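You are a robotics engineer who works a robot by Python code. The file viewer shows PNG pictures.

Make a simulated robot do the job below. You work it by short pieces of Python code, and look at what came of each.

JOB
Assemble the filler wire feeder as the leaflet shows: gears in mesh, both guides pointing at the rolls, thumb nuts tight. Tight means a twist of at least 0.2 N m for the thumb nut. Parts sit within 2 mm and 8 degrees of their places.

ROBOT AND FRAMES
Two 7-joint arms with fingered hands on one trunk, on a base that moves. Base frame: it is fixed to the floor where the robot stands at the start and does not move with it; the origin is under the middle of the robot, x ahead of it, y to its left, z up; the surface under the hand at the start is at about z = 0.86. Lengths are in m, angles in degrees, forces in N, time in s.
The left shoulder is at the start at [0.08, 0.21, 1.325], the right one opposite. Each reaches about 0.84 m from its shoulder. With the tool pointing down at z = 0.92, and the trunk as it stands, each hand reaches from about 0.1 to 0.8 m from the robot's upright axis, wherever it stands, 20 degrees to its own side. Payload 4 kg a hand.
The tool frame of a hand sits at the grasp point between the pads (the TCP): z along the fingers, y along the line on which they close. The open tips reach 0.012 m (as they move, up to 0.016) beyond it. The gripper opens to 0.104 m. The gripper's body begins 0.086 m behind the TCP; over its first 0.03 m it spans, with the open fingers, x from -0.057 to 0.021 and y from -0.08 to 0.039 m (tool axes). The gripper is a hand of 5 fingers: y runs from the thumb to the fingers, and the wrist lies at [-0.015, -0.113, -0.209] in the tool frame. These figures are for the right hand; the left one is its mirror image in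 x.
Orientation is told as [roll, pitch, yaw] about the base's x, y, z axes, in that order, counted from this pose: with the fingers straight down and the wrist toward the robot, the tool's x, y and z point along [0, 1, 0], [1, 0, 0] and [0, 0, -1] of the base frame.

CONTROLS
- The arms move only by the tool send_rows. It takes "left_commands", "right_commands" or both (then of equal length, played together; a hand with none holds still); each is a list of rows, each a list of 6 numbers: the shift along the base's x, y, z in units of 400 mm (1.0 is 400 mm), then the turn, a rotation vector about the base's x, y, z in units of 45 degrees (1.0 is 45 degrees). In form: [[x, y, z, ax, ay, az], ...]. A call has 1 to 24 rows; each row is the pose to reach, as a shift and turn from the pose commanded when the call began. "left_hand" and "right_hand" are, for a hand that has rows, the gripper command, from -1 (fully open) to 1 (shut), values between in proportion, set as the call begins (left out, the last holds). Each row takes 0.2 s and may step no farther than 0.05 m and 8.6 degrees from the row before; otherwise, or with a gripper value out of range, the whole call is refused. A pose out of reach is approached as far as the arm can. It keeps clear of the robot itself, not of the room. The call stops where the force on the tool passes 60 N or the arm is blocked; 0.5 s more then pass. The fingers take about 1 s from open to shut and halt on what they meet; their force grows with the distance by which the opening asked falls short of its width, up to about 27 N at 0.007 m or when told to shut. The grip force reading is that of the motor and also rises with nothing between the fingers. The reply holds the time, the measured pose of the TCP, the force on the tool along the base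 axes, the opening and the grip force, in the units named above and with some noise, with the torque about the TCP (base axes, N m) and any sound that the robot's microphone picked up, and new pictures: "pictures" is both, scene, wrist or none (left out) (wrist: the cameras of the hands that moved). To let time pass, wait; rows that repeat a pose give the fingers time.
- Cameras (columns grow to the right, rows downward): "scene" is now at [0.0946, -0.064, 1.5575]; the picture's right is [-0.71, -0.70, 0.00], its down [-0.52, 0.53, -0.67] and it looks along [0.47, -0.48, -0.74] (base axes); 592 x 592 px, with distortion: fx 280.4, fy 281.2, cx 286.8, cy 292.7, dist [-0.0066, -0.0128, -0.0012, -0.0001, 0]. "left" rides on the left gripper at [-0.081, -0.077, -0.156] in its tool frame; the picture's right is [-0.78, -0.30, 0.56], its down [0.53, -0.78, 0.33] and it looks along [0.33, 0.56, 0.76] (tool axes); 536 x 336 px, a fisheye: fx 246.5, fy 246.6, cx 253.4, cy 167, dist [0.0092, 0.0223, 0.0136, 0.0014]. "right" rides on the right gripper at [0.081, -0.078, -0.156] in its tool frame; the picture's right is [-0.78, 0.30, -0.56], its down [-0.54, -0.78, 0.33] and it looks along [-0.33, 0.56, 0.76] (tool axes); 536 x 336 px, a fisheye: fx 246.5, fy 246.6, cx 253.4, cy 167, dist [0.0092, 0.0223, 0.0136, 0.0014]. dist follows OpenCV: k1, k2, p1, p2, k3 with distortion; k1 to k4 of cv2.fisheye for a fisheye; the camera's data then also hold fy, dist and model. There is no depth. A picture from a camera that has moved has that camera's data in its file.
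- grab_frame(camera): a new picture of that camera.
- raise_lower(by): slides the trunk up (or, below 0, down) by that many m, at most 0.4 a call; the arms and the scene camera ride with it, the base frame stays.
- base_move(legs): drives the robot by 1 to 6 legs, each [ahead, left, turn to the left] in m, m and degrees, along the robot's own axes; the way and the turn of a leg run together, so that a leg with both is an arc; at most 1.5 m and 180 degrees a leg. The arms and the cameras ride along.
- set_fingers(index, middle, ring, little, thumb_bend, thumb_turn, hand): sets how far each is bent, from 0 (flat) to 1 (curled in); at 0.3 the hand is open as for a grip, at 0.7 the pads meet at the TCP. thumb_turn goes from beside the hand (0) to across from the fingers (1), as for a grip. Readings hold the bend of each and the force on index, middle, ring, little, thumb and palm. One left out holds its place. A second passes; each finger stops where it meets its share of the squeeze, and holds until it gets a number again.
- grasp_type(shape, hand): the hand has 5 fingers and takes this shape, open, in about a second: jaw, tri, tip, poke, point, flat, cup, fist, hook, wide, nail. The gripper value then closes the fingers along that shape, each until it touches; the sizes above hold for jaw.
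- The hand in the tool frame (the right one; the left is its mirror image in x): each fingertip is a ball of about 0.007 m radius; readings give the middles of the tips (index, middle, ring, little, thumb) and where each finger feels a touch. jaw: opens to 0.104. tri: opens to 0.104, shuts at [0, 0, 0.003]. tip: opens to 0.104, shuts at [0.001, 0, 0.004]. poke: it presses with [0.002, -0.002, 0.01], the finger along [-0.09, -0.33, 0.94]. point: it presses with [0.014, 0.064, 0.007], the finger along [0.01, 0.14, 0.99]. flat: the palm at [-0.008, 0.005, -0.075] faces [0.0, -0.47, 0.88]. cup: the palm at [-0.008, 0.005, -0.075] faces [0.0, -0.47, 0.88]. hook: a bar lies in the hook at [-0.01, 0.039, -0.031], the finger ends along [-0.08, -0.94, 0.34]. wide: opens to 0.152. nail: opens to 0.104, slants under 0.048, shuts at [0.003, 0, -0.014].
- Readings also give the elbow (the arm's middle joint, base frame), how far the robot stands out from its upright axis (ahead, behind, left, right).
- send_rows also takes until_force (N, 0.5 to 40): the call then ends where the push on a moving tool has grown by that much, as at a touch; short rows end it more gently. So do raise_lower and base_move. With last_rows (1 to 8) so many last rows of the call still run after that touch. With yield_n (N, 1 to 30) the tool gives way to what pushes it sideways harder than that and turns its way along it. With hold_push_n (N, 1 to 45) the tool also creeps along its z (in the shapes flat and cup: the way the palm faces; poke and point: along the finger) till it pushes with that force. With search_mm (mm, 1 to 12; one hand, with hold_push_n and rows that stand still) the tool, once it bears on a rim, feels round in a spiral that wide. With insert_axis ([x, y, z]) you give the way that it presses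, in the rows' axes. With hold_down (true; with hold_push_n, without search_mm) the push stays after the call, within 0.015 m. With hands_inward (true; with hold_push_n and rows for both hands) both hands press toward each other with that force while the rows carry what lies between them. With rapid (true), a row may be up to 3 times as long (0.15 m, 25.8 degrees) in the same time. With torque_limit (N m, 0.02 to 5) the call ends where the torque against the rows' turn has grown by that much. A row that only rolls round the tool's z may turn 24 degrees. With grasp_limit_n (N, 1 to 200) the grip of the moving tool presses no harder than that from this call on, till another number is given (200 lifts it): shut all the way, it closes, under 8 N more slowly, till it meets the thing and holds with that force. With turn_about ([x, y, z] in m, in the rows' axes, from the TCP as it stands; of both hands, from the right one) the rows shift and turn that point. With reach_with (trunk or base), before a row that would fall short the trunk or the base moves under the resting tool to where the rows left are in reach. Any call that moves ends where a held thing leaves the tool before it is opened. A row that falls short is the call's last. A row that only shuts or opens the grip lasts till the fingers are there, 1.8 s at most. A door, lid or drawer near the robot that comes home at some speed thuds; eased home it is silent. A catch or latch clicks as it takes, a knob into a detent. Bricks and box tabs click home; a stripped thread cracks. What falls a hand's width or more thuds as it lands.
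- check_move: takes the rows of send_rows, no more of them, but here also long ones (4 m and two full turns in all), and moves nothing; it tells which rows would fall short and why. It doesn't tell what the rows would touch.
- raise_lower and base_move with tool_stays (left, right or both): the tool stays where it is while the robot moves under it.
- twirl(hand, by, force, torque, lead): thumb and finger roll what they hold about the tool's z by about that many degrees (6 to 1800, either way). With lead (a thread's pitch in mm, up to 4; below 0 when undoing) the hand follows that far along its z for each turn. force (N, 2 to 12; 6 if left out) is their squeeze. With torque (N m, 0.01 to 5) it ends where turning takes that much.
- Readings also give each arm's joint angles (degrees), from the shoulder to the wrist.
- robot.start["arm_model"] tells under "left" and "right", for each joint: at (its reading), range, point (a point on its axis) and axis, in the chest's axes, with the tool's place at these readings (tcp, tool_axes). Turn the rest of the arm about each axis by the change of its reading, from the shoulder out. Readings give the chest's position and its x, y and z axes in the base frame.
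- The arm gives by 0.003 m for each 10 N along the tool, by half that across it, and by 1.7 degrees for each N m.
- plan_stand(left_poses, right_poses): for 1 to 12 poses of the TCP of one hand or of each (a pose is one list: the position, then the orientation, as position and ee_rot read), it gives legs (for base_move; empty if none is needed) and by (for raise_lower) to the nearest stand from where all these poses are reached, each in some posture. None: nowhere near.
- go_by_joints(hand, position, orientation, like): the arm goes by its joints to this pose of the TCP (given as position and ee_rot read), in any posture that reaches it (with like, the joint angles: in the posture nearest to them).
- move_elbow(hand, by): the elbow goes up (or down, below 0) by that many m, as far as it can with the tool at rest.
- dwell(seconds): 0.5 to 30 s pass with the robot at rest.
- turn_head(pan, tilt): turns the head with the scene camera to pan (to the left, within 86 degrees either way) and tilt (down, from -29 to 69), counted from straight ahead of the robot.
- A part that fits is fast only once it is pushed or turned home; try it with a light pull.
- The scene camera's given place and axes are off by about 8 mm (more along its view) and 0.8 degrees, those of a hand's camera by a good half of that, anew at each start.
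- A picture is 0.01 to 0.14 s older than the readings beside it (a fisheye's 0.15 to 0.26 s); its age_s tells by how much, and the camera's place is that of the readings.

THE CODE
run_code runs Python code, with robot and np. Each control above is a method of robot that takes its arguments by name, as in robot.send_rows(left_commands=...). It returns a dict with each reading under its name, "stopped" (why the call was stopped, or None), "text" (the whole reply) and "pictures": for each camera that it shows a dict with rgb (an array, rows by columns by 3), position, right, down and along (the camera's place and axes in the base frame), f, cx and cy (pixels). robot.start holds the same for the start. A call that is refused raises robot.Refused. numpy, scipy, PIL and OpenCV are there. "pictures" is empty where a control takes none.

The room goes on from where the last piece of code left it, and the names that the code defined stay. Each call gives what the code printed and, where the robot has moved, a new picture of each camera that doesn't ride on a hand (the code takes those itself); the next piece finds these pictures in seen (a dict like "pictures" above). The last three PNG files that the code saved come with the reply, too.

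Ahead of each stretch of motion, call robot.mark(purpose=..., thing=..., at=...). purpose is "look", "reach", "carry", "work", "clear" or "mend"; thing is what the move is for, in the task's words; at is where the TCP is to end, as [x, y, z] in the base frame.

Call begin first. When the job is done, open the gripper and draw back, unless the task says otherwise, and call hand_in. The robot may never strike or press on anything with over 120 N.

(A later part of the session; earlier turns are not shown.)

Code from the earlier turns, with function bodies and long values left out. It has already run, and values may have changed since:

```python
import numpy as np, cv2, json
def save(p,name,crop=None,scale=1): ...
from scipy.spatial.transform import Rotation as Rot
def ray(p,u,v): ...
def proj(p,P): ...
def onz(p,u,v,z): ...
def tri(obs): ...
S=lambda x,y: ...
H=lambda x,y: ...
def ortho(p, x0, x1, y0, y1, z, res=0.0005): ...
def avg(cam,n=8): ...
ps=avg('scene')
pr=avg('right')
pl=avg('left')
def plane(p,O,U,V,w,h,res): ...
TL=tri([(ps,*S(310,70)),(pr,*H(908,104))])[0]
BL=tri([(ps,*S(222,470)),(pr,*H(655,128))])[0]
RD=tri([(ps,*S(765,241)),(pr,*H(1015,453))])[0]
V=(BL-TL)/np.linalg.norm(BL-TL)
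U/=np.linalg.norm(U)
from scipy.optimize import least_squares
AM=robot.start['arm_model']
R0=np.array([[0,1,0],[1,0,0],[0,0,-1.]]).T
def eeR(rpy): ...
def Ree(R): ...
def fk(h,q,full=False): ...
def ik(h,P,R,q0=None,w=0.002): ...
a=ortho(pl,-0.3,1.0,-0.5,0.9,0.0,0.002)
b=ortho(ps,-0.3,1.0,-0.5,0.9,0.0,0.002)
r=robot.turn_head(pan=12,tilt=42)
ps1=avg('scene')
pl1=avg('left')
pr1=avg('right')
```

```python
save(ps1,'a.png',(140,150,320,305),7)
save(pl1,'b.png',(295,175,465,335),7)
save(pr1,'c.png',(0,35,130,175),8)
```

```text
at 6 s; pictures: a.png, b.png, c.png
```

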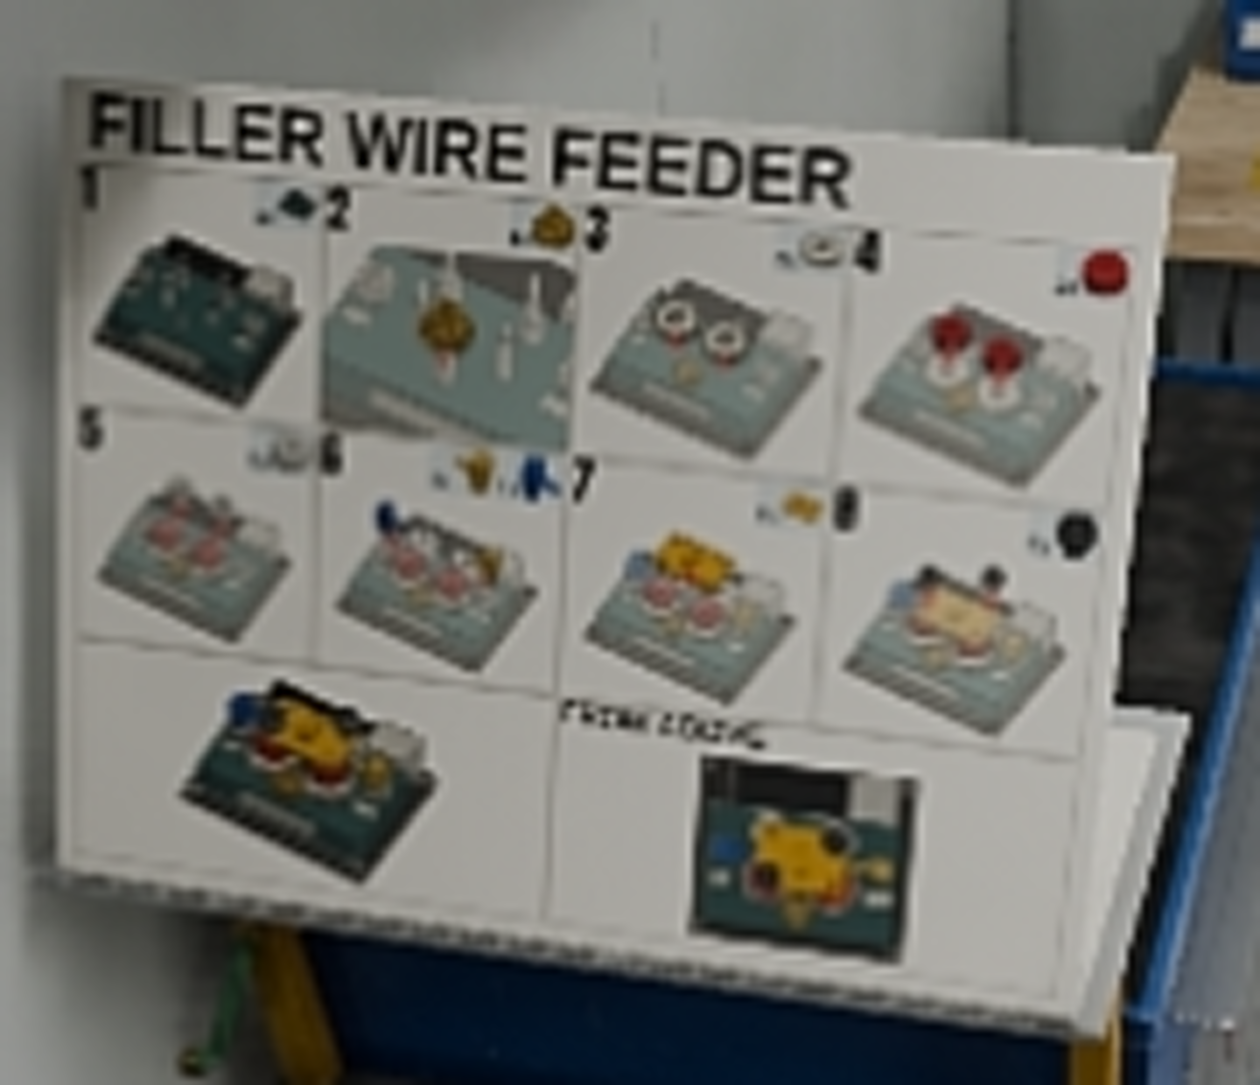

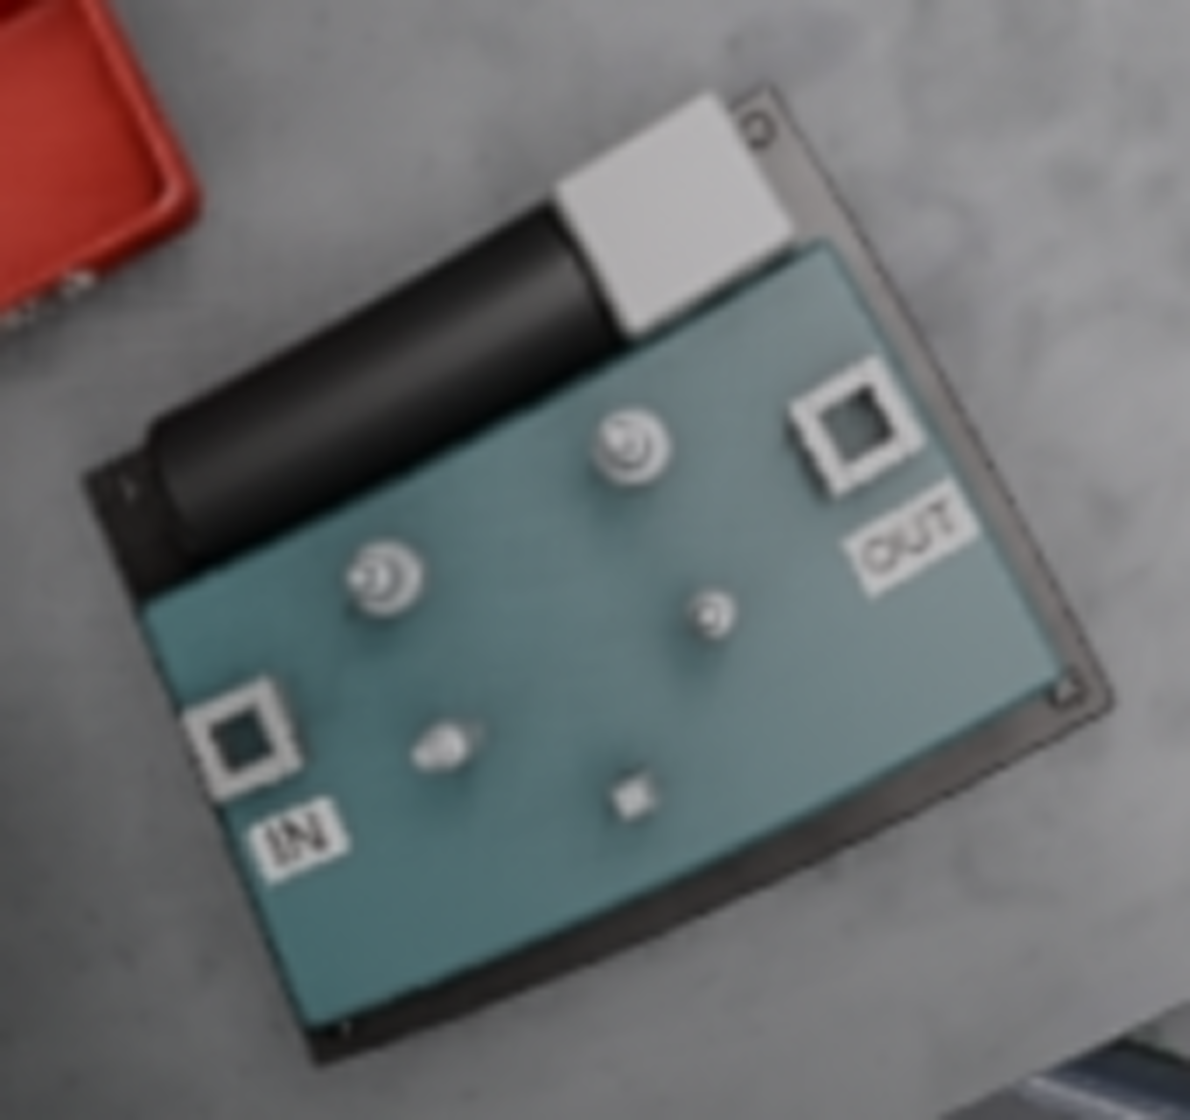

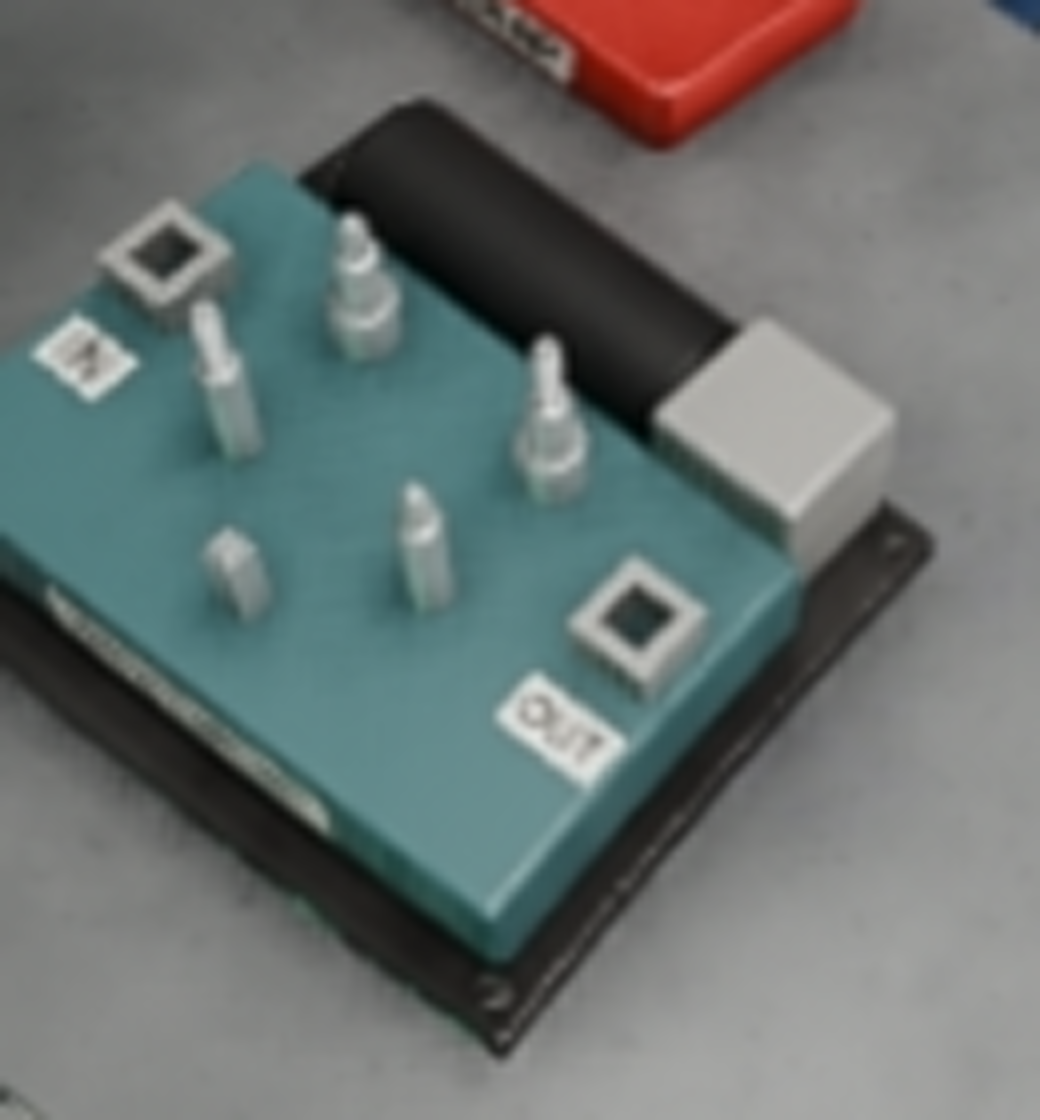

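```python
def C(crop,sc): return lambda x,y:(crop[0]+(x+.5)/sc-.5,crop[1]+(y+.5)/sc-.5)
Lc=C((295,175),7); Rc=C((0,35),8)
F={'shaft':((632,800),(229,545)),'FL':((424,757),(205,305)),'FR':((707,616),(415,487)),'BL':((362,578),(352,220)),'BR':((622,444),(547,342)),
'IN':((238,738),(167,256)),'OUT':((857,424),(638,618)),'lIN':((298,838),(85,358)),'lOUT':((910,538),(561,728)),
'cFR':((1062,675),(492,915)),'cBR':((826,243),(797,568)),'cBL':((143,605),(258,160)),'gb1':((711,93),(893,415)),'gb2':((793,233),(790,515)),'gb3':((636,335),(654,413)),'gb4':((556,192),(766,319)),
'scrFR':((1066,690),(493,992)),'scrBR':((757,129),(893,541))}
X={}
for k,(a,b) in F.items():
    X[k],e=tri([(pl1,*Lc(*a)),(pr1,*Rc(*b))]); print(k,X[k],e)
d=X['OUT']-X['IN']; print(np.degrees(np.arctan2(d[1],d[0])),np.linalg.norm(d))
save(ps1,'a.png',(315,355,415,445),10)
save(pl,'b.png',(380,10,536,200),7)
save(pr,'c.png',(140,70,285,245),7)
```

```text
shaft [ 0.2233 -0.4377  0.9239] [[-0.2, 0.6], [0.5, -0.1]]
FL [ 0.2557 -0.46    0.951 ] [[-0.1, 0.3], [0.2, -0.0]]
FR [ 0.1977 -0.4686  0.9401] [[-0.0, 0.1], [0.1, -0.0]]
BL [ 0.2593 -0.4977  0.9448] [[-0.0, 0.1], [0.1, -0.0]]
BR [ 0.2017 -0.5056  0.9506] [[0.1, -0.7], [-0.6, 0.1]]
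IN [ 0.3023 -0.4735  0.9149] [[-0.2, 0.5], [0.4, -0.0]]
OUT [ 0.1569 -0.4939  0.9093] [[-0.0, 0.2], [0.2, -0.0]]
lIN [ 0.2978 -0.4475  0.9057] [[-0.3, 0.9], [0.8, -0.0]]
lOUT [ 0.1538 -0.468   0.8979] [[-0.1, 0.3], [0.2, -0.1]]
cFR [ 0.1334 -0.4296  0.8954] [[-0.1, 0.5], [0.4, -0.1]]
cBR [ 0.1478 -0.5337  0.8967] [[0.0, -0.2], [-0.1, 0.0]]
cBL [ 0.3192 -0.5086  0.9071] [[-0.3, 0.9], [0.8, -0.1]]
gb1 [ 0.1589 -0.5727  0.9087] [[0.1, -0.6], [-0.5, 0.1]]
gb2 [ 0.1545 -0.5368  0.9077] [[0.0, -0.2], [-0.1, 0.0]]
gb3 [ 0.1937 -0.529   0.9134] [[0.0, -0.2], [-0.2, 0.0]]
gb4 [ 0.1987 -0.566   0.9118] [[0.1, -0.9], [-0.7, 0.2]]
scrFR [ 0.1305 -0.4232  0.8694] [[-0.1, 0.7], [0.6, -0.1]]
scrBR [ 0.1497 -0.5701  0.868 ] [[0.0, -0.3], [-0.2, 0.1]]
-172.0410827449828 0.14689535622579347
at 6 s; pictures: a.png, b.png, c.png
```

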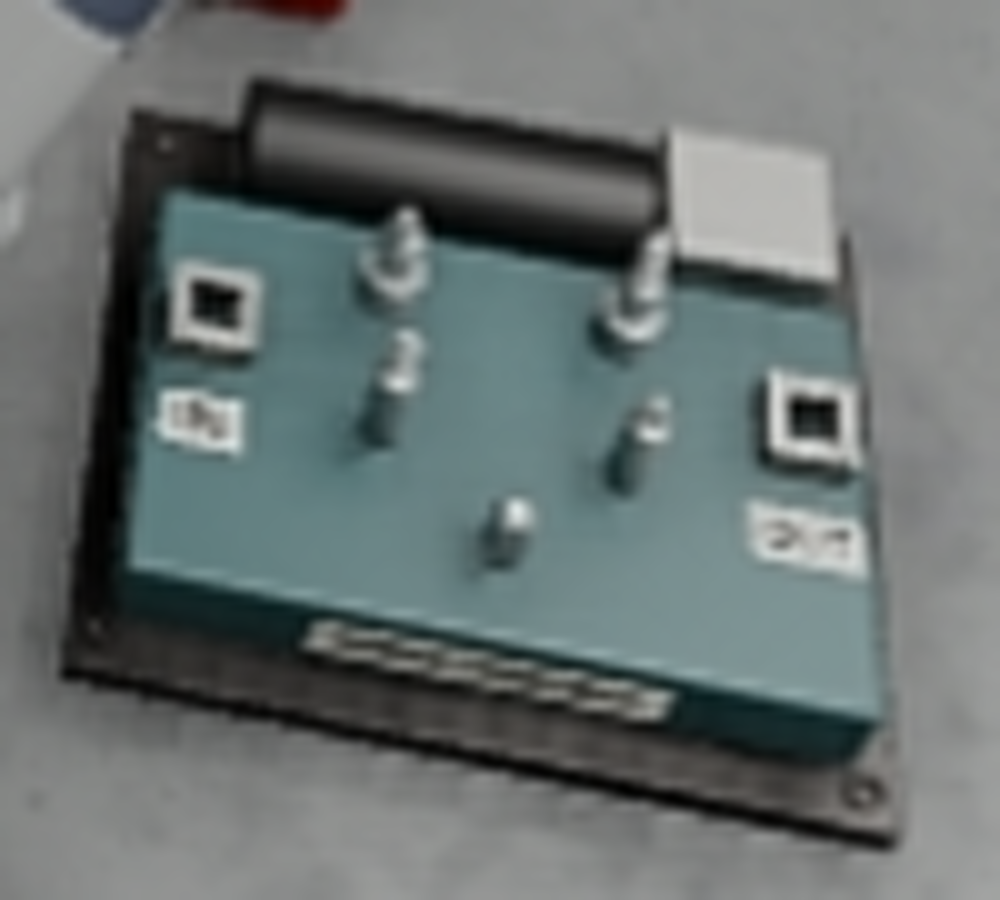

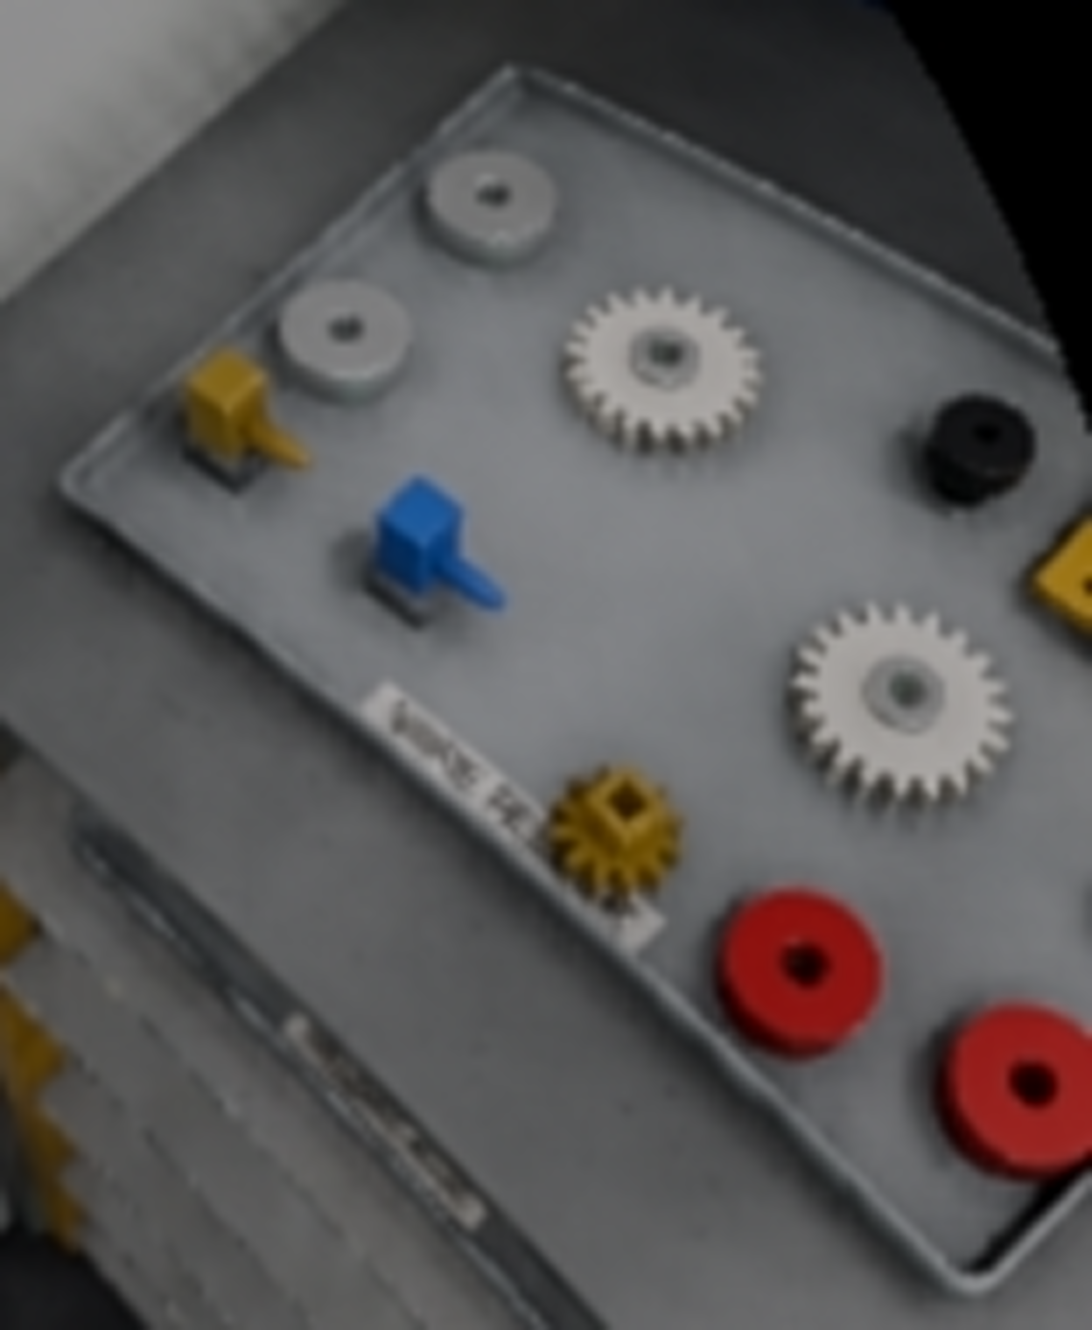

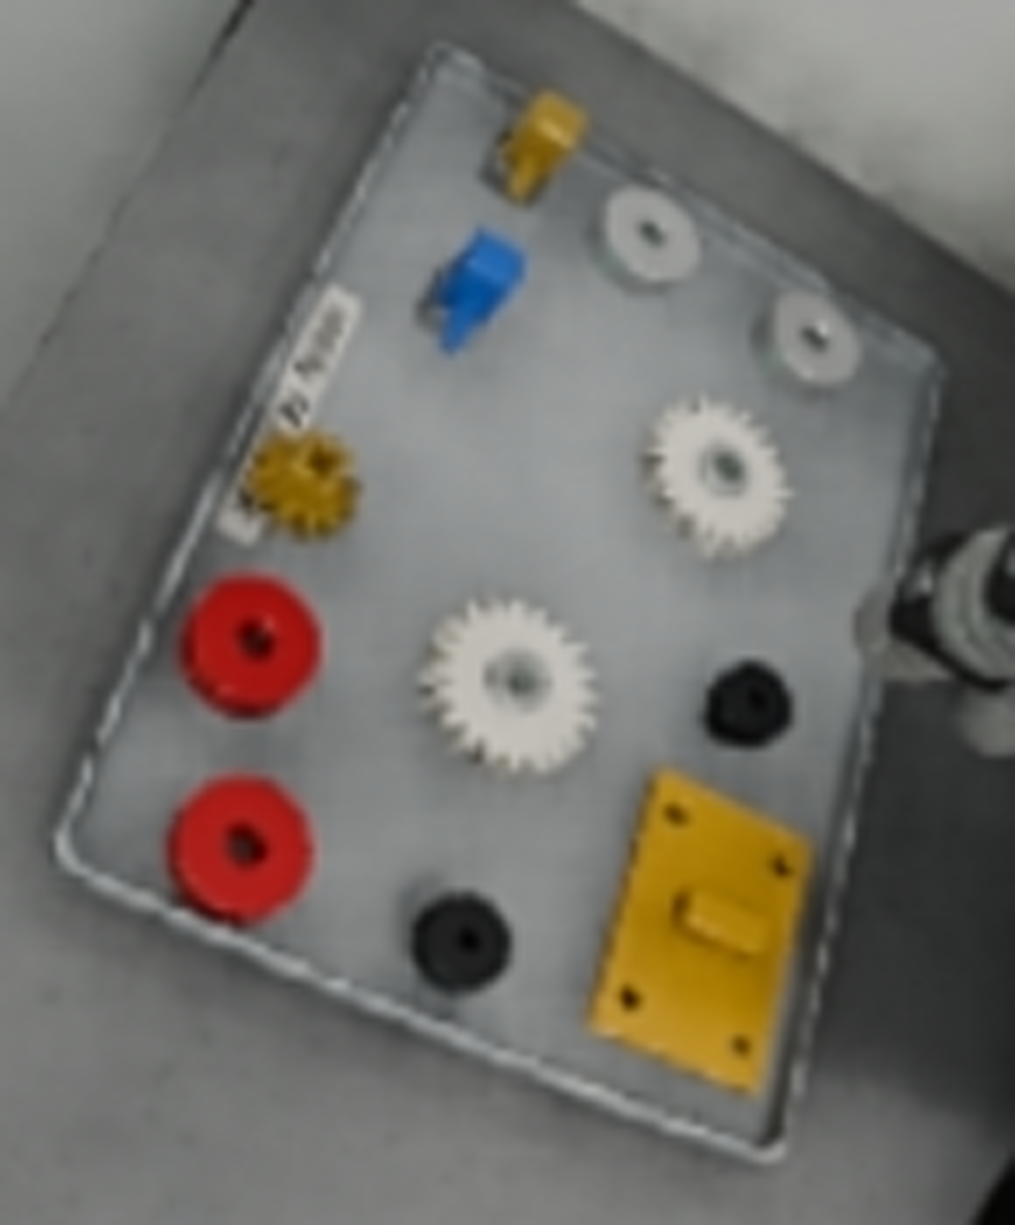

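```python
L=[robot.grab_frame(camera='left')['pictures']['left'] for _ in range(5)]
print(np.array([q['position'] for q in L])); print(np.array([q['along'] for q in L]))
save(pl1,'a.png',(145,255,270,336),9)
save(ps1,'b.png',(145,318,285,408),9)
save(ps,'c.png',(190,245,355,385),7)
```

```text
[[ 0.1832 -0.4726  1.2916]
 [ 0.1832 -0.4726  1.2916]
 [ 0.1832 -0.4726  1.2916]
 [ 0.1832 -0.4726  1.2916]
 [ 0.1832 -0.4726  1.2916]]
[[ 0.416  -0.4963 -0.762 ]
 [ 0.416  -0.4963 -0.762 ]
 [ 0.416  -0.4963 -0.762 ]
 [ 0.416  -0.4963 -0.762 ]
 [ 0.416  -0.4963 -0.762 ]]
at 6 s; pictures: a.png, b.png, c.png
```

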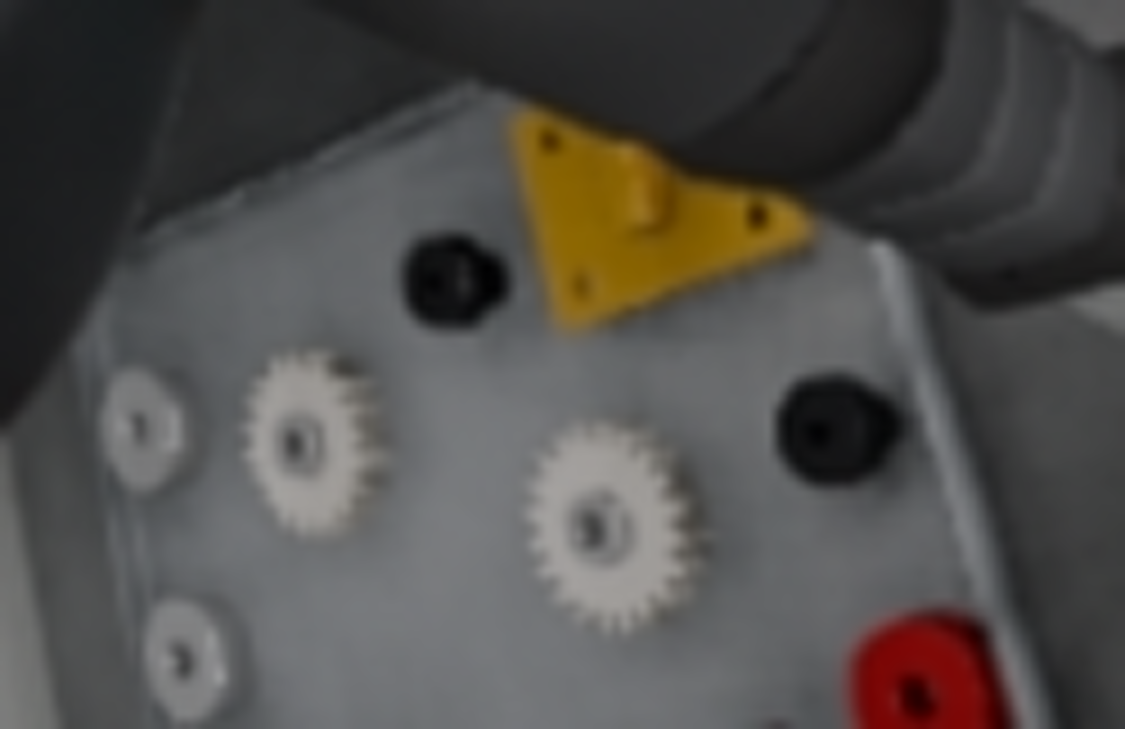

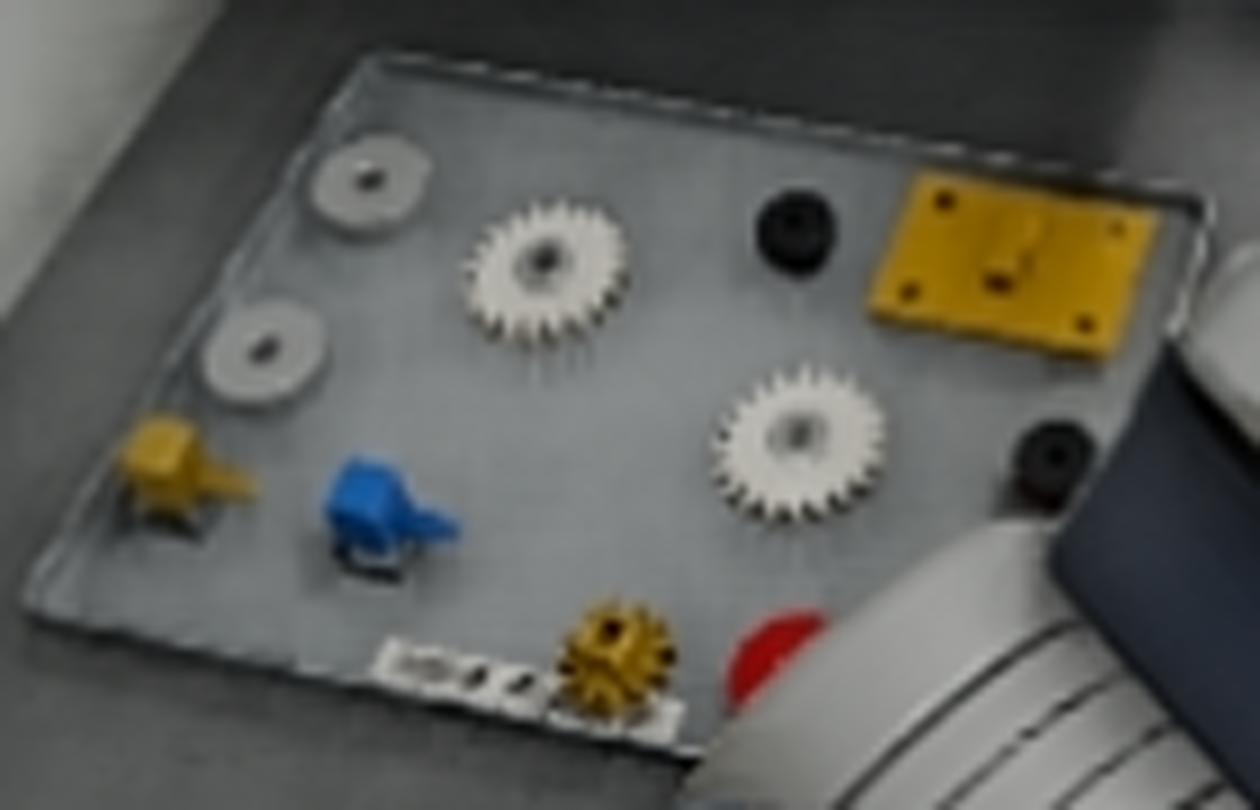

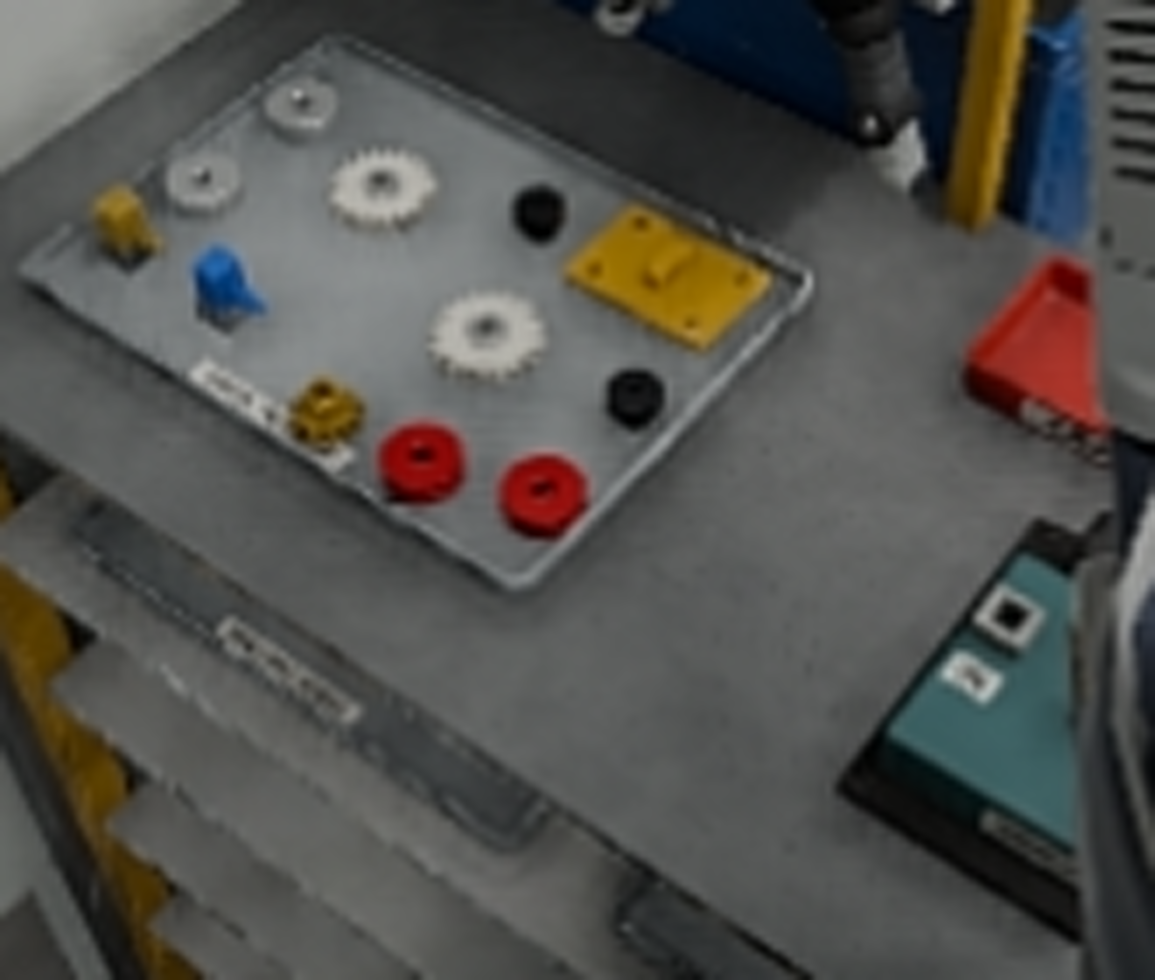

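```python
save(pr,'a.png',(100,270,290,336),7)
save(pl1,'b.png',(0,75,125,230),7)
save(pr,'c.png',(320,45,536,245),5)
```

```text
at 6 s; pictures: a.png, b.png, c.png
```

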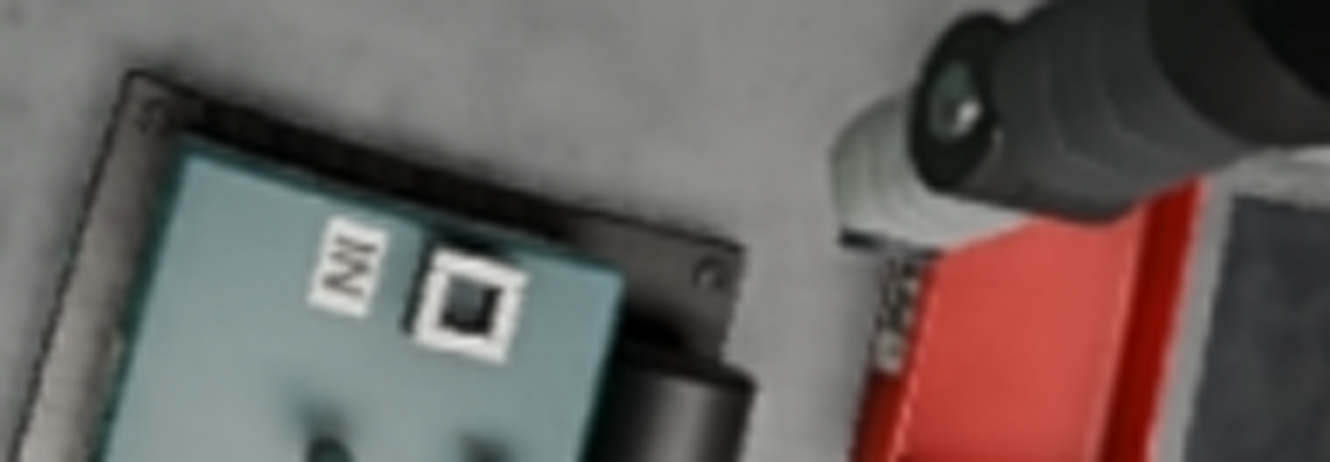

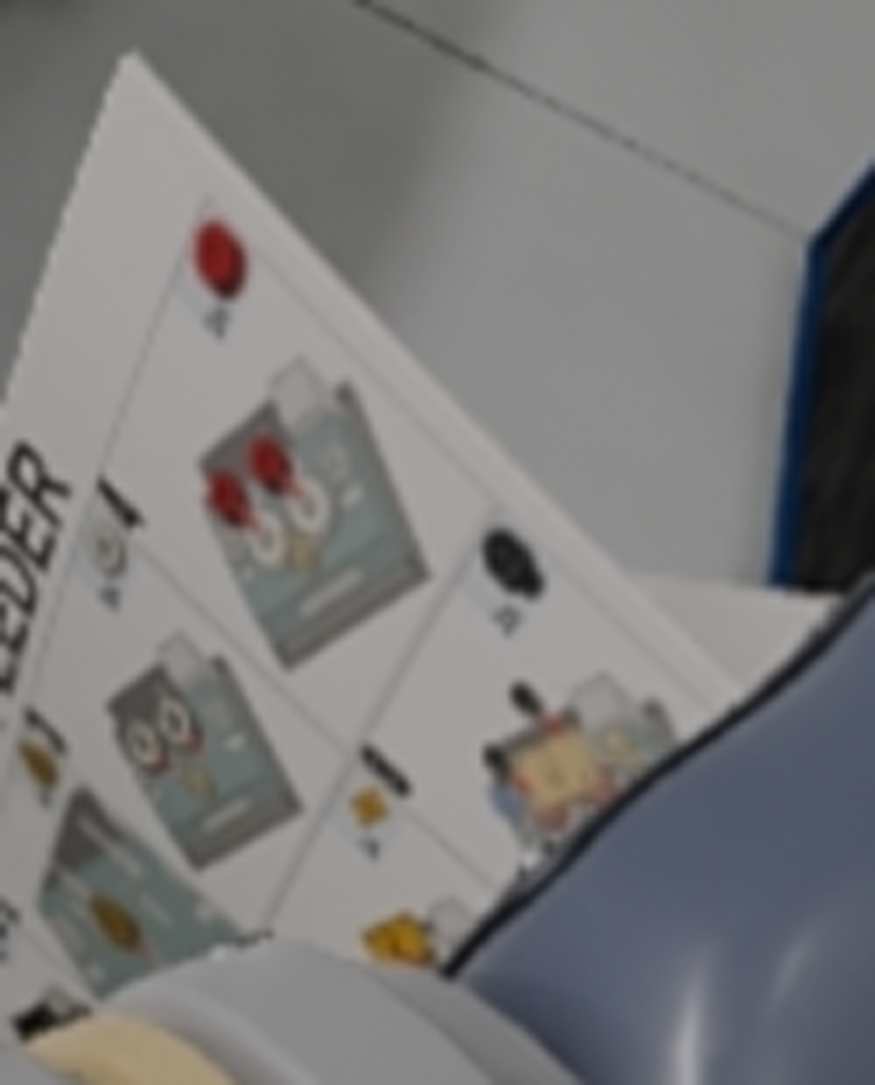

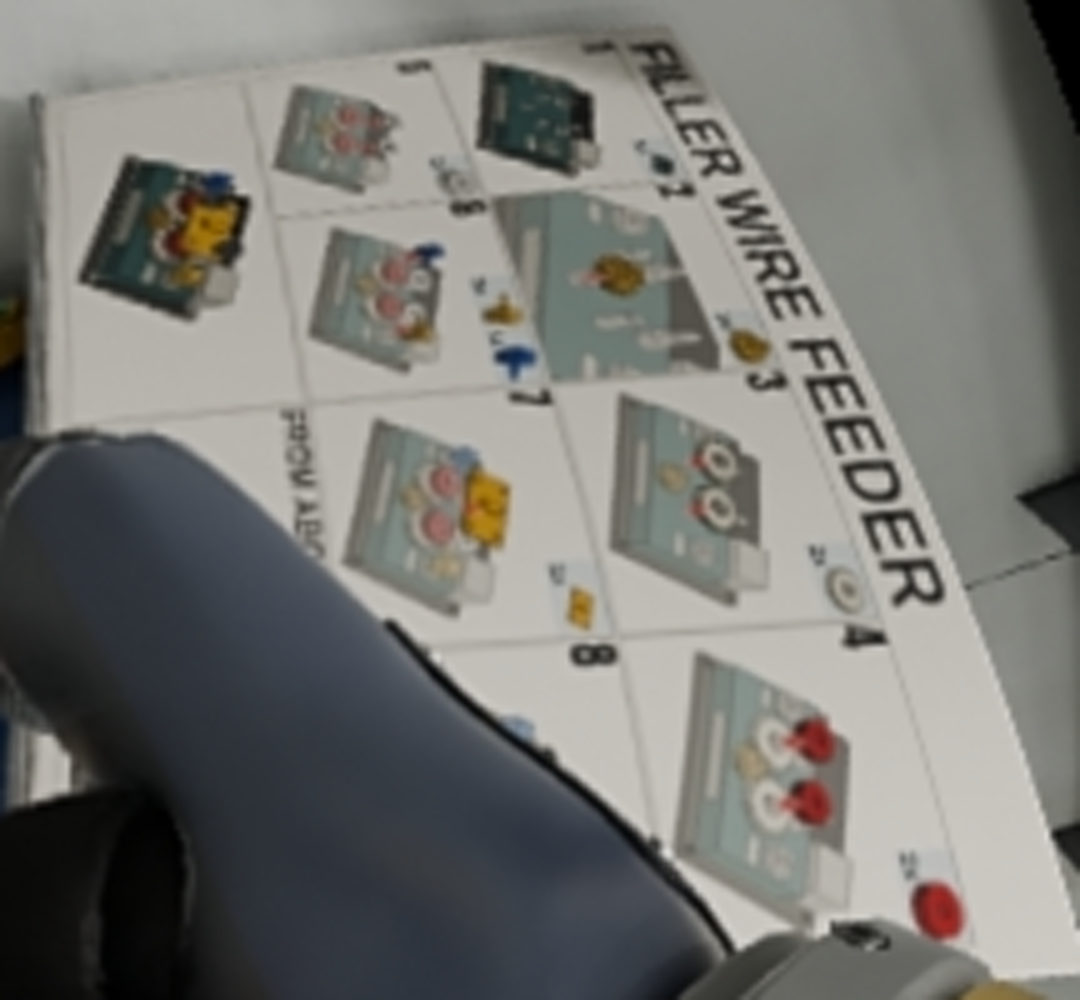

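```python
PICS={'s0':(ps,'scene',0),'l0':(pl,'left',0),'r0':(pr,'right',0),'s1':(ps1,'scene',1),'l1':(pl1,'left',1),'r1':(pr1,'right',1)}
OBS=[]
def add(pic,crop,sc,d,sig=0.4):
    f=C(crop,sc)
    for k,v in d.items(): OBS.append((pic,k,*f(*v),sig))
add('l1',(295,175),7,{k:v[0] for k,v in F.items()}); add('r1',(0,35),8,{k:v[1] for k,v in F.items()})
add('l1',(295,175),7,{'cFL':(309,1022),'pFL':(318,1066),'pFR':(1114,708),'pBL':(83,476),'scrBL':(128,490)},0.6)
add('r1',(0,35),8,{'pFR':(503,1043)},0.6)
add('s1',(315,355),10,{'IN':(214,303),'OUT':(813,416),'lIN':(201,422),'lOUT':(808,539),'shaft':(517,512),'FL':(407,337),'FR':(657,403),'BL':(409,213),'BR':(659,238),'cFR':(880,715),'cFL':(128,566),'cBL':(168,189),'gb4':(671,130),'gb1':(831,153),'gb2':(836,277),'gb3':(668,253),'scrFR':(861,794)},0.5)
add('l0',(380,10),7,{'sp1':(492,194),'sp2':(344,328),'gA':(665,353),'gB':(905,690),'red1':(805,964),'red2':(1033,1084),'pin':(627,802),'nutA':(985,433),'brass':(227,376),'blue':(421,503),'tFL':(66,483),'tFR':(972,1284),'tBL':(514,68)})
add('r0',(140,70),7,{'sp1':(815,338),'sp2':(651,232),'gA':(727,469),'gB':(517,680),'red1':(256,640),'red2':(246,846),'pin':(322,459),'nutA':(756,700),'nutB':(467,940),'brass':(561,113),'blue':(499,254),'hFL':(676,813),'hBL':(781,865),'hFR':(629,997),'hBR':(741,1046),'tFR':(62,848),'tBR':(776,1154),'tBL':(938,360),'tFL':(440,48)})
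add('l1',(145,255),9,{'sp1':(139,428),'sp2':(181,661),'gA':(294,443),'gB':(593,528),'red2':(916,695),'nutA':(443,281),'nutB':(822,433),'hBL':(548,141),'hFL':(582,287),'hFR':(757,216)},0.5)
add('s1',(145,318),9,{'sp1':(370,180),'sp2':(264,349),'gA':(545,260),'gB':(799,434),'pin':(612,630),'nutB':(1056,455),'hBL':(945,201),'hFL':(909,291),'hFR':(1085,324),'hBR':(1117,229),'brass':(156,443),'blue':(358,484),'tFL':(25,600),'tBL':(372,55),'tBR':(1210,203)},0.5)
add('s0',(190,245),7,{'sp1':(301,102),'sp2':(204,176),'gA':(382,182),'gB':(488,327),'red1':(422,455),'red2':(543,488),'pin':(324,392),'hBL':(641,222),'hFL':(595,269),'hFR':(690,321),'hBR':(742,277),'IN':(1011,614),'lIN':(971,677),'brass':(115,200),'blue':(214,261),'tFR':(518,585),'tBR':(812,280),'tBL':(333,35),'tFL':(20,270)},0.5)
add('r0',(100,270),7,{'IN':(469,305),'lIN':(348,267),'cFL':(186,147),'cBL':(622,275),'scrBL':(709,272),'pBL':(742,243),'pFL':(133,72)})
add('l1',(0,75),7,{'Lred':(221,259),'Lcov':(369,806),'Lgear':(107,551),'Lpin':(41,768),'Lnut':(512,562),'LTR':(130,50)},0.6)
add('r0',(320,45),5,{'Lred':(938,910),'Lcov':(580,608),'Lgear':(845,588),'Lpin':(749,346),'Lblue':(514,359)},0.6)
add('s1',(140,150),7,{'Lred':(1105,272),'Lcov':(802,508),'Lgear':(820,249),'Lpin':(552,228),'Lnut':(1076,534),'LTR':(1174,155),'Lblue':(536,479)},0.6)
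add('s0',(160,80),4,{'Lred':(765,241),'Lcov':(583,347),'Lgear':(628,208),'Lpin':(506,178),'LTR':(818,180)},0.6)
LEVEL=[('IN','OUT'),('lIN','lOUT'),('cFR','cBR'),('cFR','cBL'),('cFR','cFL'),('lIN','cFL'),('FL','BR'),('FR','BL'),('sp1','sp2'),('gA','gB'),('red1','red2'),('nutA','nutB'),('hFL','hBL'),('hFL','hFR'),('hFL','hBR'),('tFL','tFR'),('tFL','tBL'),('tFL','tBR'),('gb1','gb2'),('gb1','gb3'),('gb1','gb4')]
CAL={'scene':np.zeros(6),'left':np.zeros(6),'right':np.zeros(6),'base0':np.zeros(3)}
def cor(p,cam,cal=None,stand=1,extra=None):
    cal=cal or CAL; d=cal[cam]
    M=np.stack([p['right'],p['down'],p['along']],1); u,_,vt=np.linalg.svd(M); M=u@vt
    pos=np.array(p['position'])+M@d[:3]; M=M@Rot.from_rotvec(d[3:]).as_matrix()
    if extra is not None:
        pos=pos+extra[:3]; M=Rot.from_rotvec(extra[3:]).as_matrix()@M
    if stand==0:
        b=cal['base0']; Rz=Rot.from_rotvec([0,0,b[2]]).as_matrix(); pos=Rz@pos+[b[0],b[1],0]; M=Rz@M
    q=dict(p); q.update(position=pos,right=M[:,0],down=M[:,1],along=M[:,2]); return q
PRI=[]  # (name, axis, value, sigma)
def BA(verbose=True,bsig=(0.001,0.002),psig=(0.0003,0.001)):
    global PT,EXTRA,COV
    names=sorted({o[1] for o in OBS}); names=[n for n in names if sum(o[1]==n for o in OBS)>=2]
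    ob=[o for o in OBS if o[1] in names]; pk=list(PICS)
    X0=np.array([tri([(cor(PICS[o[0]][0],PICS[o[0]][1],CAL,PICS[o[0]][2]),o[2],o[3]) for o in ob if o[1]==n])[0] for n in names])
    idx={n:i for i,n in enumerate(names)}; npk=len(pk)
    grp={k:(np.array([idx[o[1]] for o in ob if o[0]==k],int),np.array([o[2:4] for o in ob if o[0]==k]).reshape(-1,2),np.array([o[4] for o in ob if o[0]==k])) for k in pk}
    def un(x): return {'scene':x[:6],'left':x[6:12],'right':x[12:18],'base0':x[18:21]},x[21:21+6*npk].reshape(-1,6),x[21+6*npk:].reshape(-1,3)
    def f(x,rep=False):
        cal,E,P=un(x); r=[]
        for j,k in enumerate(pk):
            p,cam,st=PICS[k]; i,uv,sg=grp[k]
            if len(i)==0: continue
            e=proj(cor(p,cam,cal,st,E[j]),P[i])-uv; r.append((e/sg[:,None]).ravel())
            if rep: print(k,'rms',np.sqrt((e**2).mean()).round(2),[(names[a],b.round(1).tolist()) for a,b in zip(i,e) if np.abs(b).max()>1.0])
        r+=[cal['scene'][:3]/0.006,cal['scene'][3:]/0.01,cal['left'][:3]/0.0035,cal['left'][3:]/0.006,cal['right'][:3]/0.0035,cal['right'][3:]/0.006,cal['base0']/[bsig[0],bsig[0],bsig[1]],(E[:,:3]/psig[0]).ravel(),(E[:,3:]/psig[1]).ravel()]
        r.append(np.array([(P[idx[a],2]-P[idx[b],2])/0.0004 for a,b in LEVEL if a in idx and b in idx]))
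        r.append(np.array([(P[idx[a],ax]-v)/sg for a,ax,v,sg in PRI if a in idx]))
        return np.concatenate(r)
    x0=np.r_[CAL['scene'],CAL['left'],CAL['right'],CAL['base0'],np.zeros(6*npk),X0.ravel()]
    o=least_squares(f,x0,loss='soft_l1',f_scale=2.0,x_scale=0.001,max_nfev=25)
    cal,E,P=un(o.x); CAL.update({k:v.copy() for k,v in cal.items()}); PT={n:P[i].copy() for n,i in idx.items()}; EXTRA=dict(zip(pk,E))
    COV=np.linalg.inv(o.jac.T@o.jac); sd=np.sqrt(np.diag(COV))
    if verbose:
        f(o.x,True); print('cost',o.cost,len(o.fun)-len(o.x))
        for j,k in enumerate(['scene','left','right']): print(k,cal[k][:3]*1000,np.degrees(cal[k][3:]),'sd',(sd[6*j:6*j+3]*1000).round(1),np.degrees(sd[6*j+3:6*j+6]).round(2))
        print('base0',cal['base0'])
    return {n:sd[21+6*npk+3*i:24+6*npk+3*i] for n,i in idx.items()}
sd=BA(bsig=(0.005,0.01))
for n in PT: print(n,PT[n],(sd[n]*1000).round(1))
```

```text
s0 rms 0.2 []
l0 rms 0.12 []
r0 rms 0.14 []
s1 rms 0.2 []
l1 rms 0.22 []
r1 rms 0.26 []
cost 39.94699039934776 204
scene [ 6.4334  0.5945 -6.5927] [-0.2141  0.2107  0.3577] sd [2.7 3.1 2.6] [0.18 0.22 0.18]
left [ 2.2342 -1.7966 -3.8149] [-0.1722 -0.0005  0.3607] sd [2.2 2.6 2.8] [0.18 0.16 0.18]
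right [-3.9383 -2.3911  3.21  ] [ 0.1061  0.4324 -0.7874] sd [2.6 2.1 2.8] [0.17 0.18 0.19]
base0 [ 0.0001  0.0011 -0.0005]
BL [ 0.2586 -0.4967  0.9383] [2.1 3.  4. ]
BR [ 0.1997 -0.5042  0.947 ] [2.1 3.1 4. ]
FL [ 0.2539 -0.4582  0.9469] [2.  2.8 4. ]
FR [ 0.1948 -0.4667  0.9383] [2.  2.8 4. ]
IN [ 0.301  -0.4721  0.9097] [2.  2.9 4.1]
LTR [ 0.4787 -0.737   1.3336] [3.6 4.8 2.9]
Lblue [ 0.6912 -0.6422  1.2242] [5.1 5.4 3.3]
Lcov [ 0.589  -0.6558  1.2242] [3.7 4.3 3. ]
Lgear [ 0.5947 -0.6991  1.3006] [3.9 4.6 2.9]
Lnut [ 0.4894 -0.6702  1.2245] [3.6 4.3 3. ]
Lpin [ 0.6937 -0.6849  1.3004] [4.5 4.7 3. ]
Lred [ 0.4946 -0.7133  1.3004] [3.4 4.5 2.9]
OUT [ 0.1538 -0.492   0.9098] [2.1 3.  4.1]
blue [ 0.6977 -0.3766  0.9007] [3.8 3.  4.5]
brass [ 0.7637 -0.3667  0.9017] [4.3 3.1 4.6]
cBL [ 0.3201 -0.5081  0.8979] [2.1 3.2 4.2]
cBR [ 0.1448 -0.5313  0.8979] [2.2 3.3 4.2]
cFL [ 0.306  -0.4032  0.8979] [1.9 2.5 4.2]
cFR [ 0.1301 -0.428   0.8979] [2.  2.7 4.2]
gA [ 0.7044 -0.4817  0.8755] [3.9 3.5 4.3]
gB [ 0.5911 -0.4508  0.8755] [3.1 3.1 4.3]
gb1 [ 0.1559 -0.5699  0.9101] [2.3 3.5 4.2]
gb2 [ 0.1513 -0.5341  0.91  ] [2.2 3.3 4.2]
gb3 [ 0.1915 -0.5276  0.9101] [2.1 3.2 4.2]
gb4 [ 0.1962 -0.5641  0.9101] [2.2 3.5 4.2]
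hBL [ 0.5874 -0.5513  0.8761] [3.5 3.7 4.4]
hBR [ 0.5271 -0.5597  0.8761] [3.1 3.8 4.4]
hFL [ 0.5822 -0.5125  0.8761] [3.3 3.5 4.4]
hFR [ 0.5226 -0.5207  0.8761] [3.  3.4 4.4]
lIN [ 0.2974 -0.4462  0.8981] [2.  2.7 4.2]
lOUT [ 0.1506 -0.4662  0.8981] [2.  2.9 4.2]
nutA [ 0.628  -0.5202  0.8831] [3.5 3.6 4.3]
nutB [ 0.5086 -0.4676  0.8832] [2.8 3.1 4.3]
pBL [ 0.3384 -0.5498  0.8644] [2.4 3.6 5.2]
pFL [ 0.3148 -0.3884  0.8699] [1.9 2.5 5.1]
pFR [ 0.1181 -0.4148  0.8705] [2.1 2.7 5. ]
pin [ 0.6086 -0.3671  0.8845] [3.1 2.7 4.5]
red1 [ 0.554  -0.3787  0.8754] [2.8 2.7 4.3]
red2 [ 0.5014 -0.4038  0.8754] [2.6 2.7 4.3]
scrBL [ 0.3276 -0.543   0.8657] [2.3 3.6 5.2]
scrBR [ 0.1469 -0.5675  0.8692] [2.3 3.6 4.8]
scrFR [ 0.1272 -0.4217  0.8709] [2.  2.7 4.5]
shaft [ 0.2206 -0.436   0.9214] [1.9 2.7 4.2]
sp1 [ 0.7799 -0.4904  0.8764] [4.5 3.7 4.4]
sp2 [ 0.7713 -0.4187  0.8764] [4.3 3.3 4.4]
tBL [ 0.817  -0.5415  0.8721] [4.9 4.2 4.4]
tBR [ 0.5038 -0.5848  0.872 ] [3.  3.9 4.4]
tFL [ 0.7859 -0.3199  0.872 ] [4.3 2.9 4.4]
tFR [ 0.4747 -0.363   0.8721] [2.4 2.5 4.4]
at 6 s; pictures: none, as the robot has not moved
```

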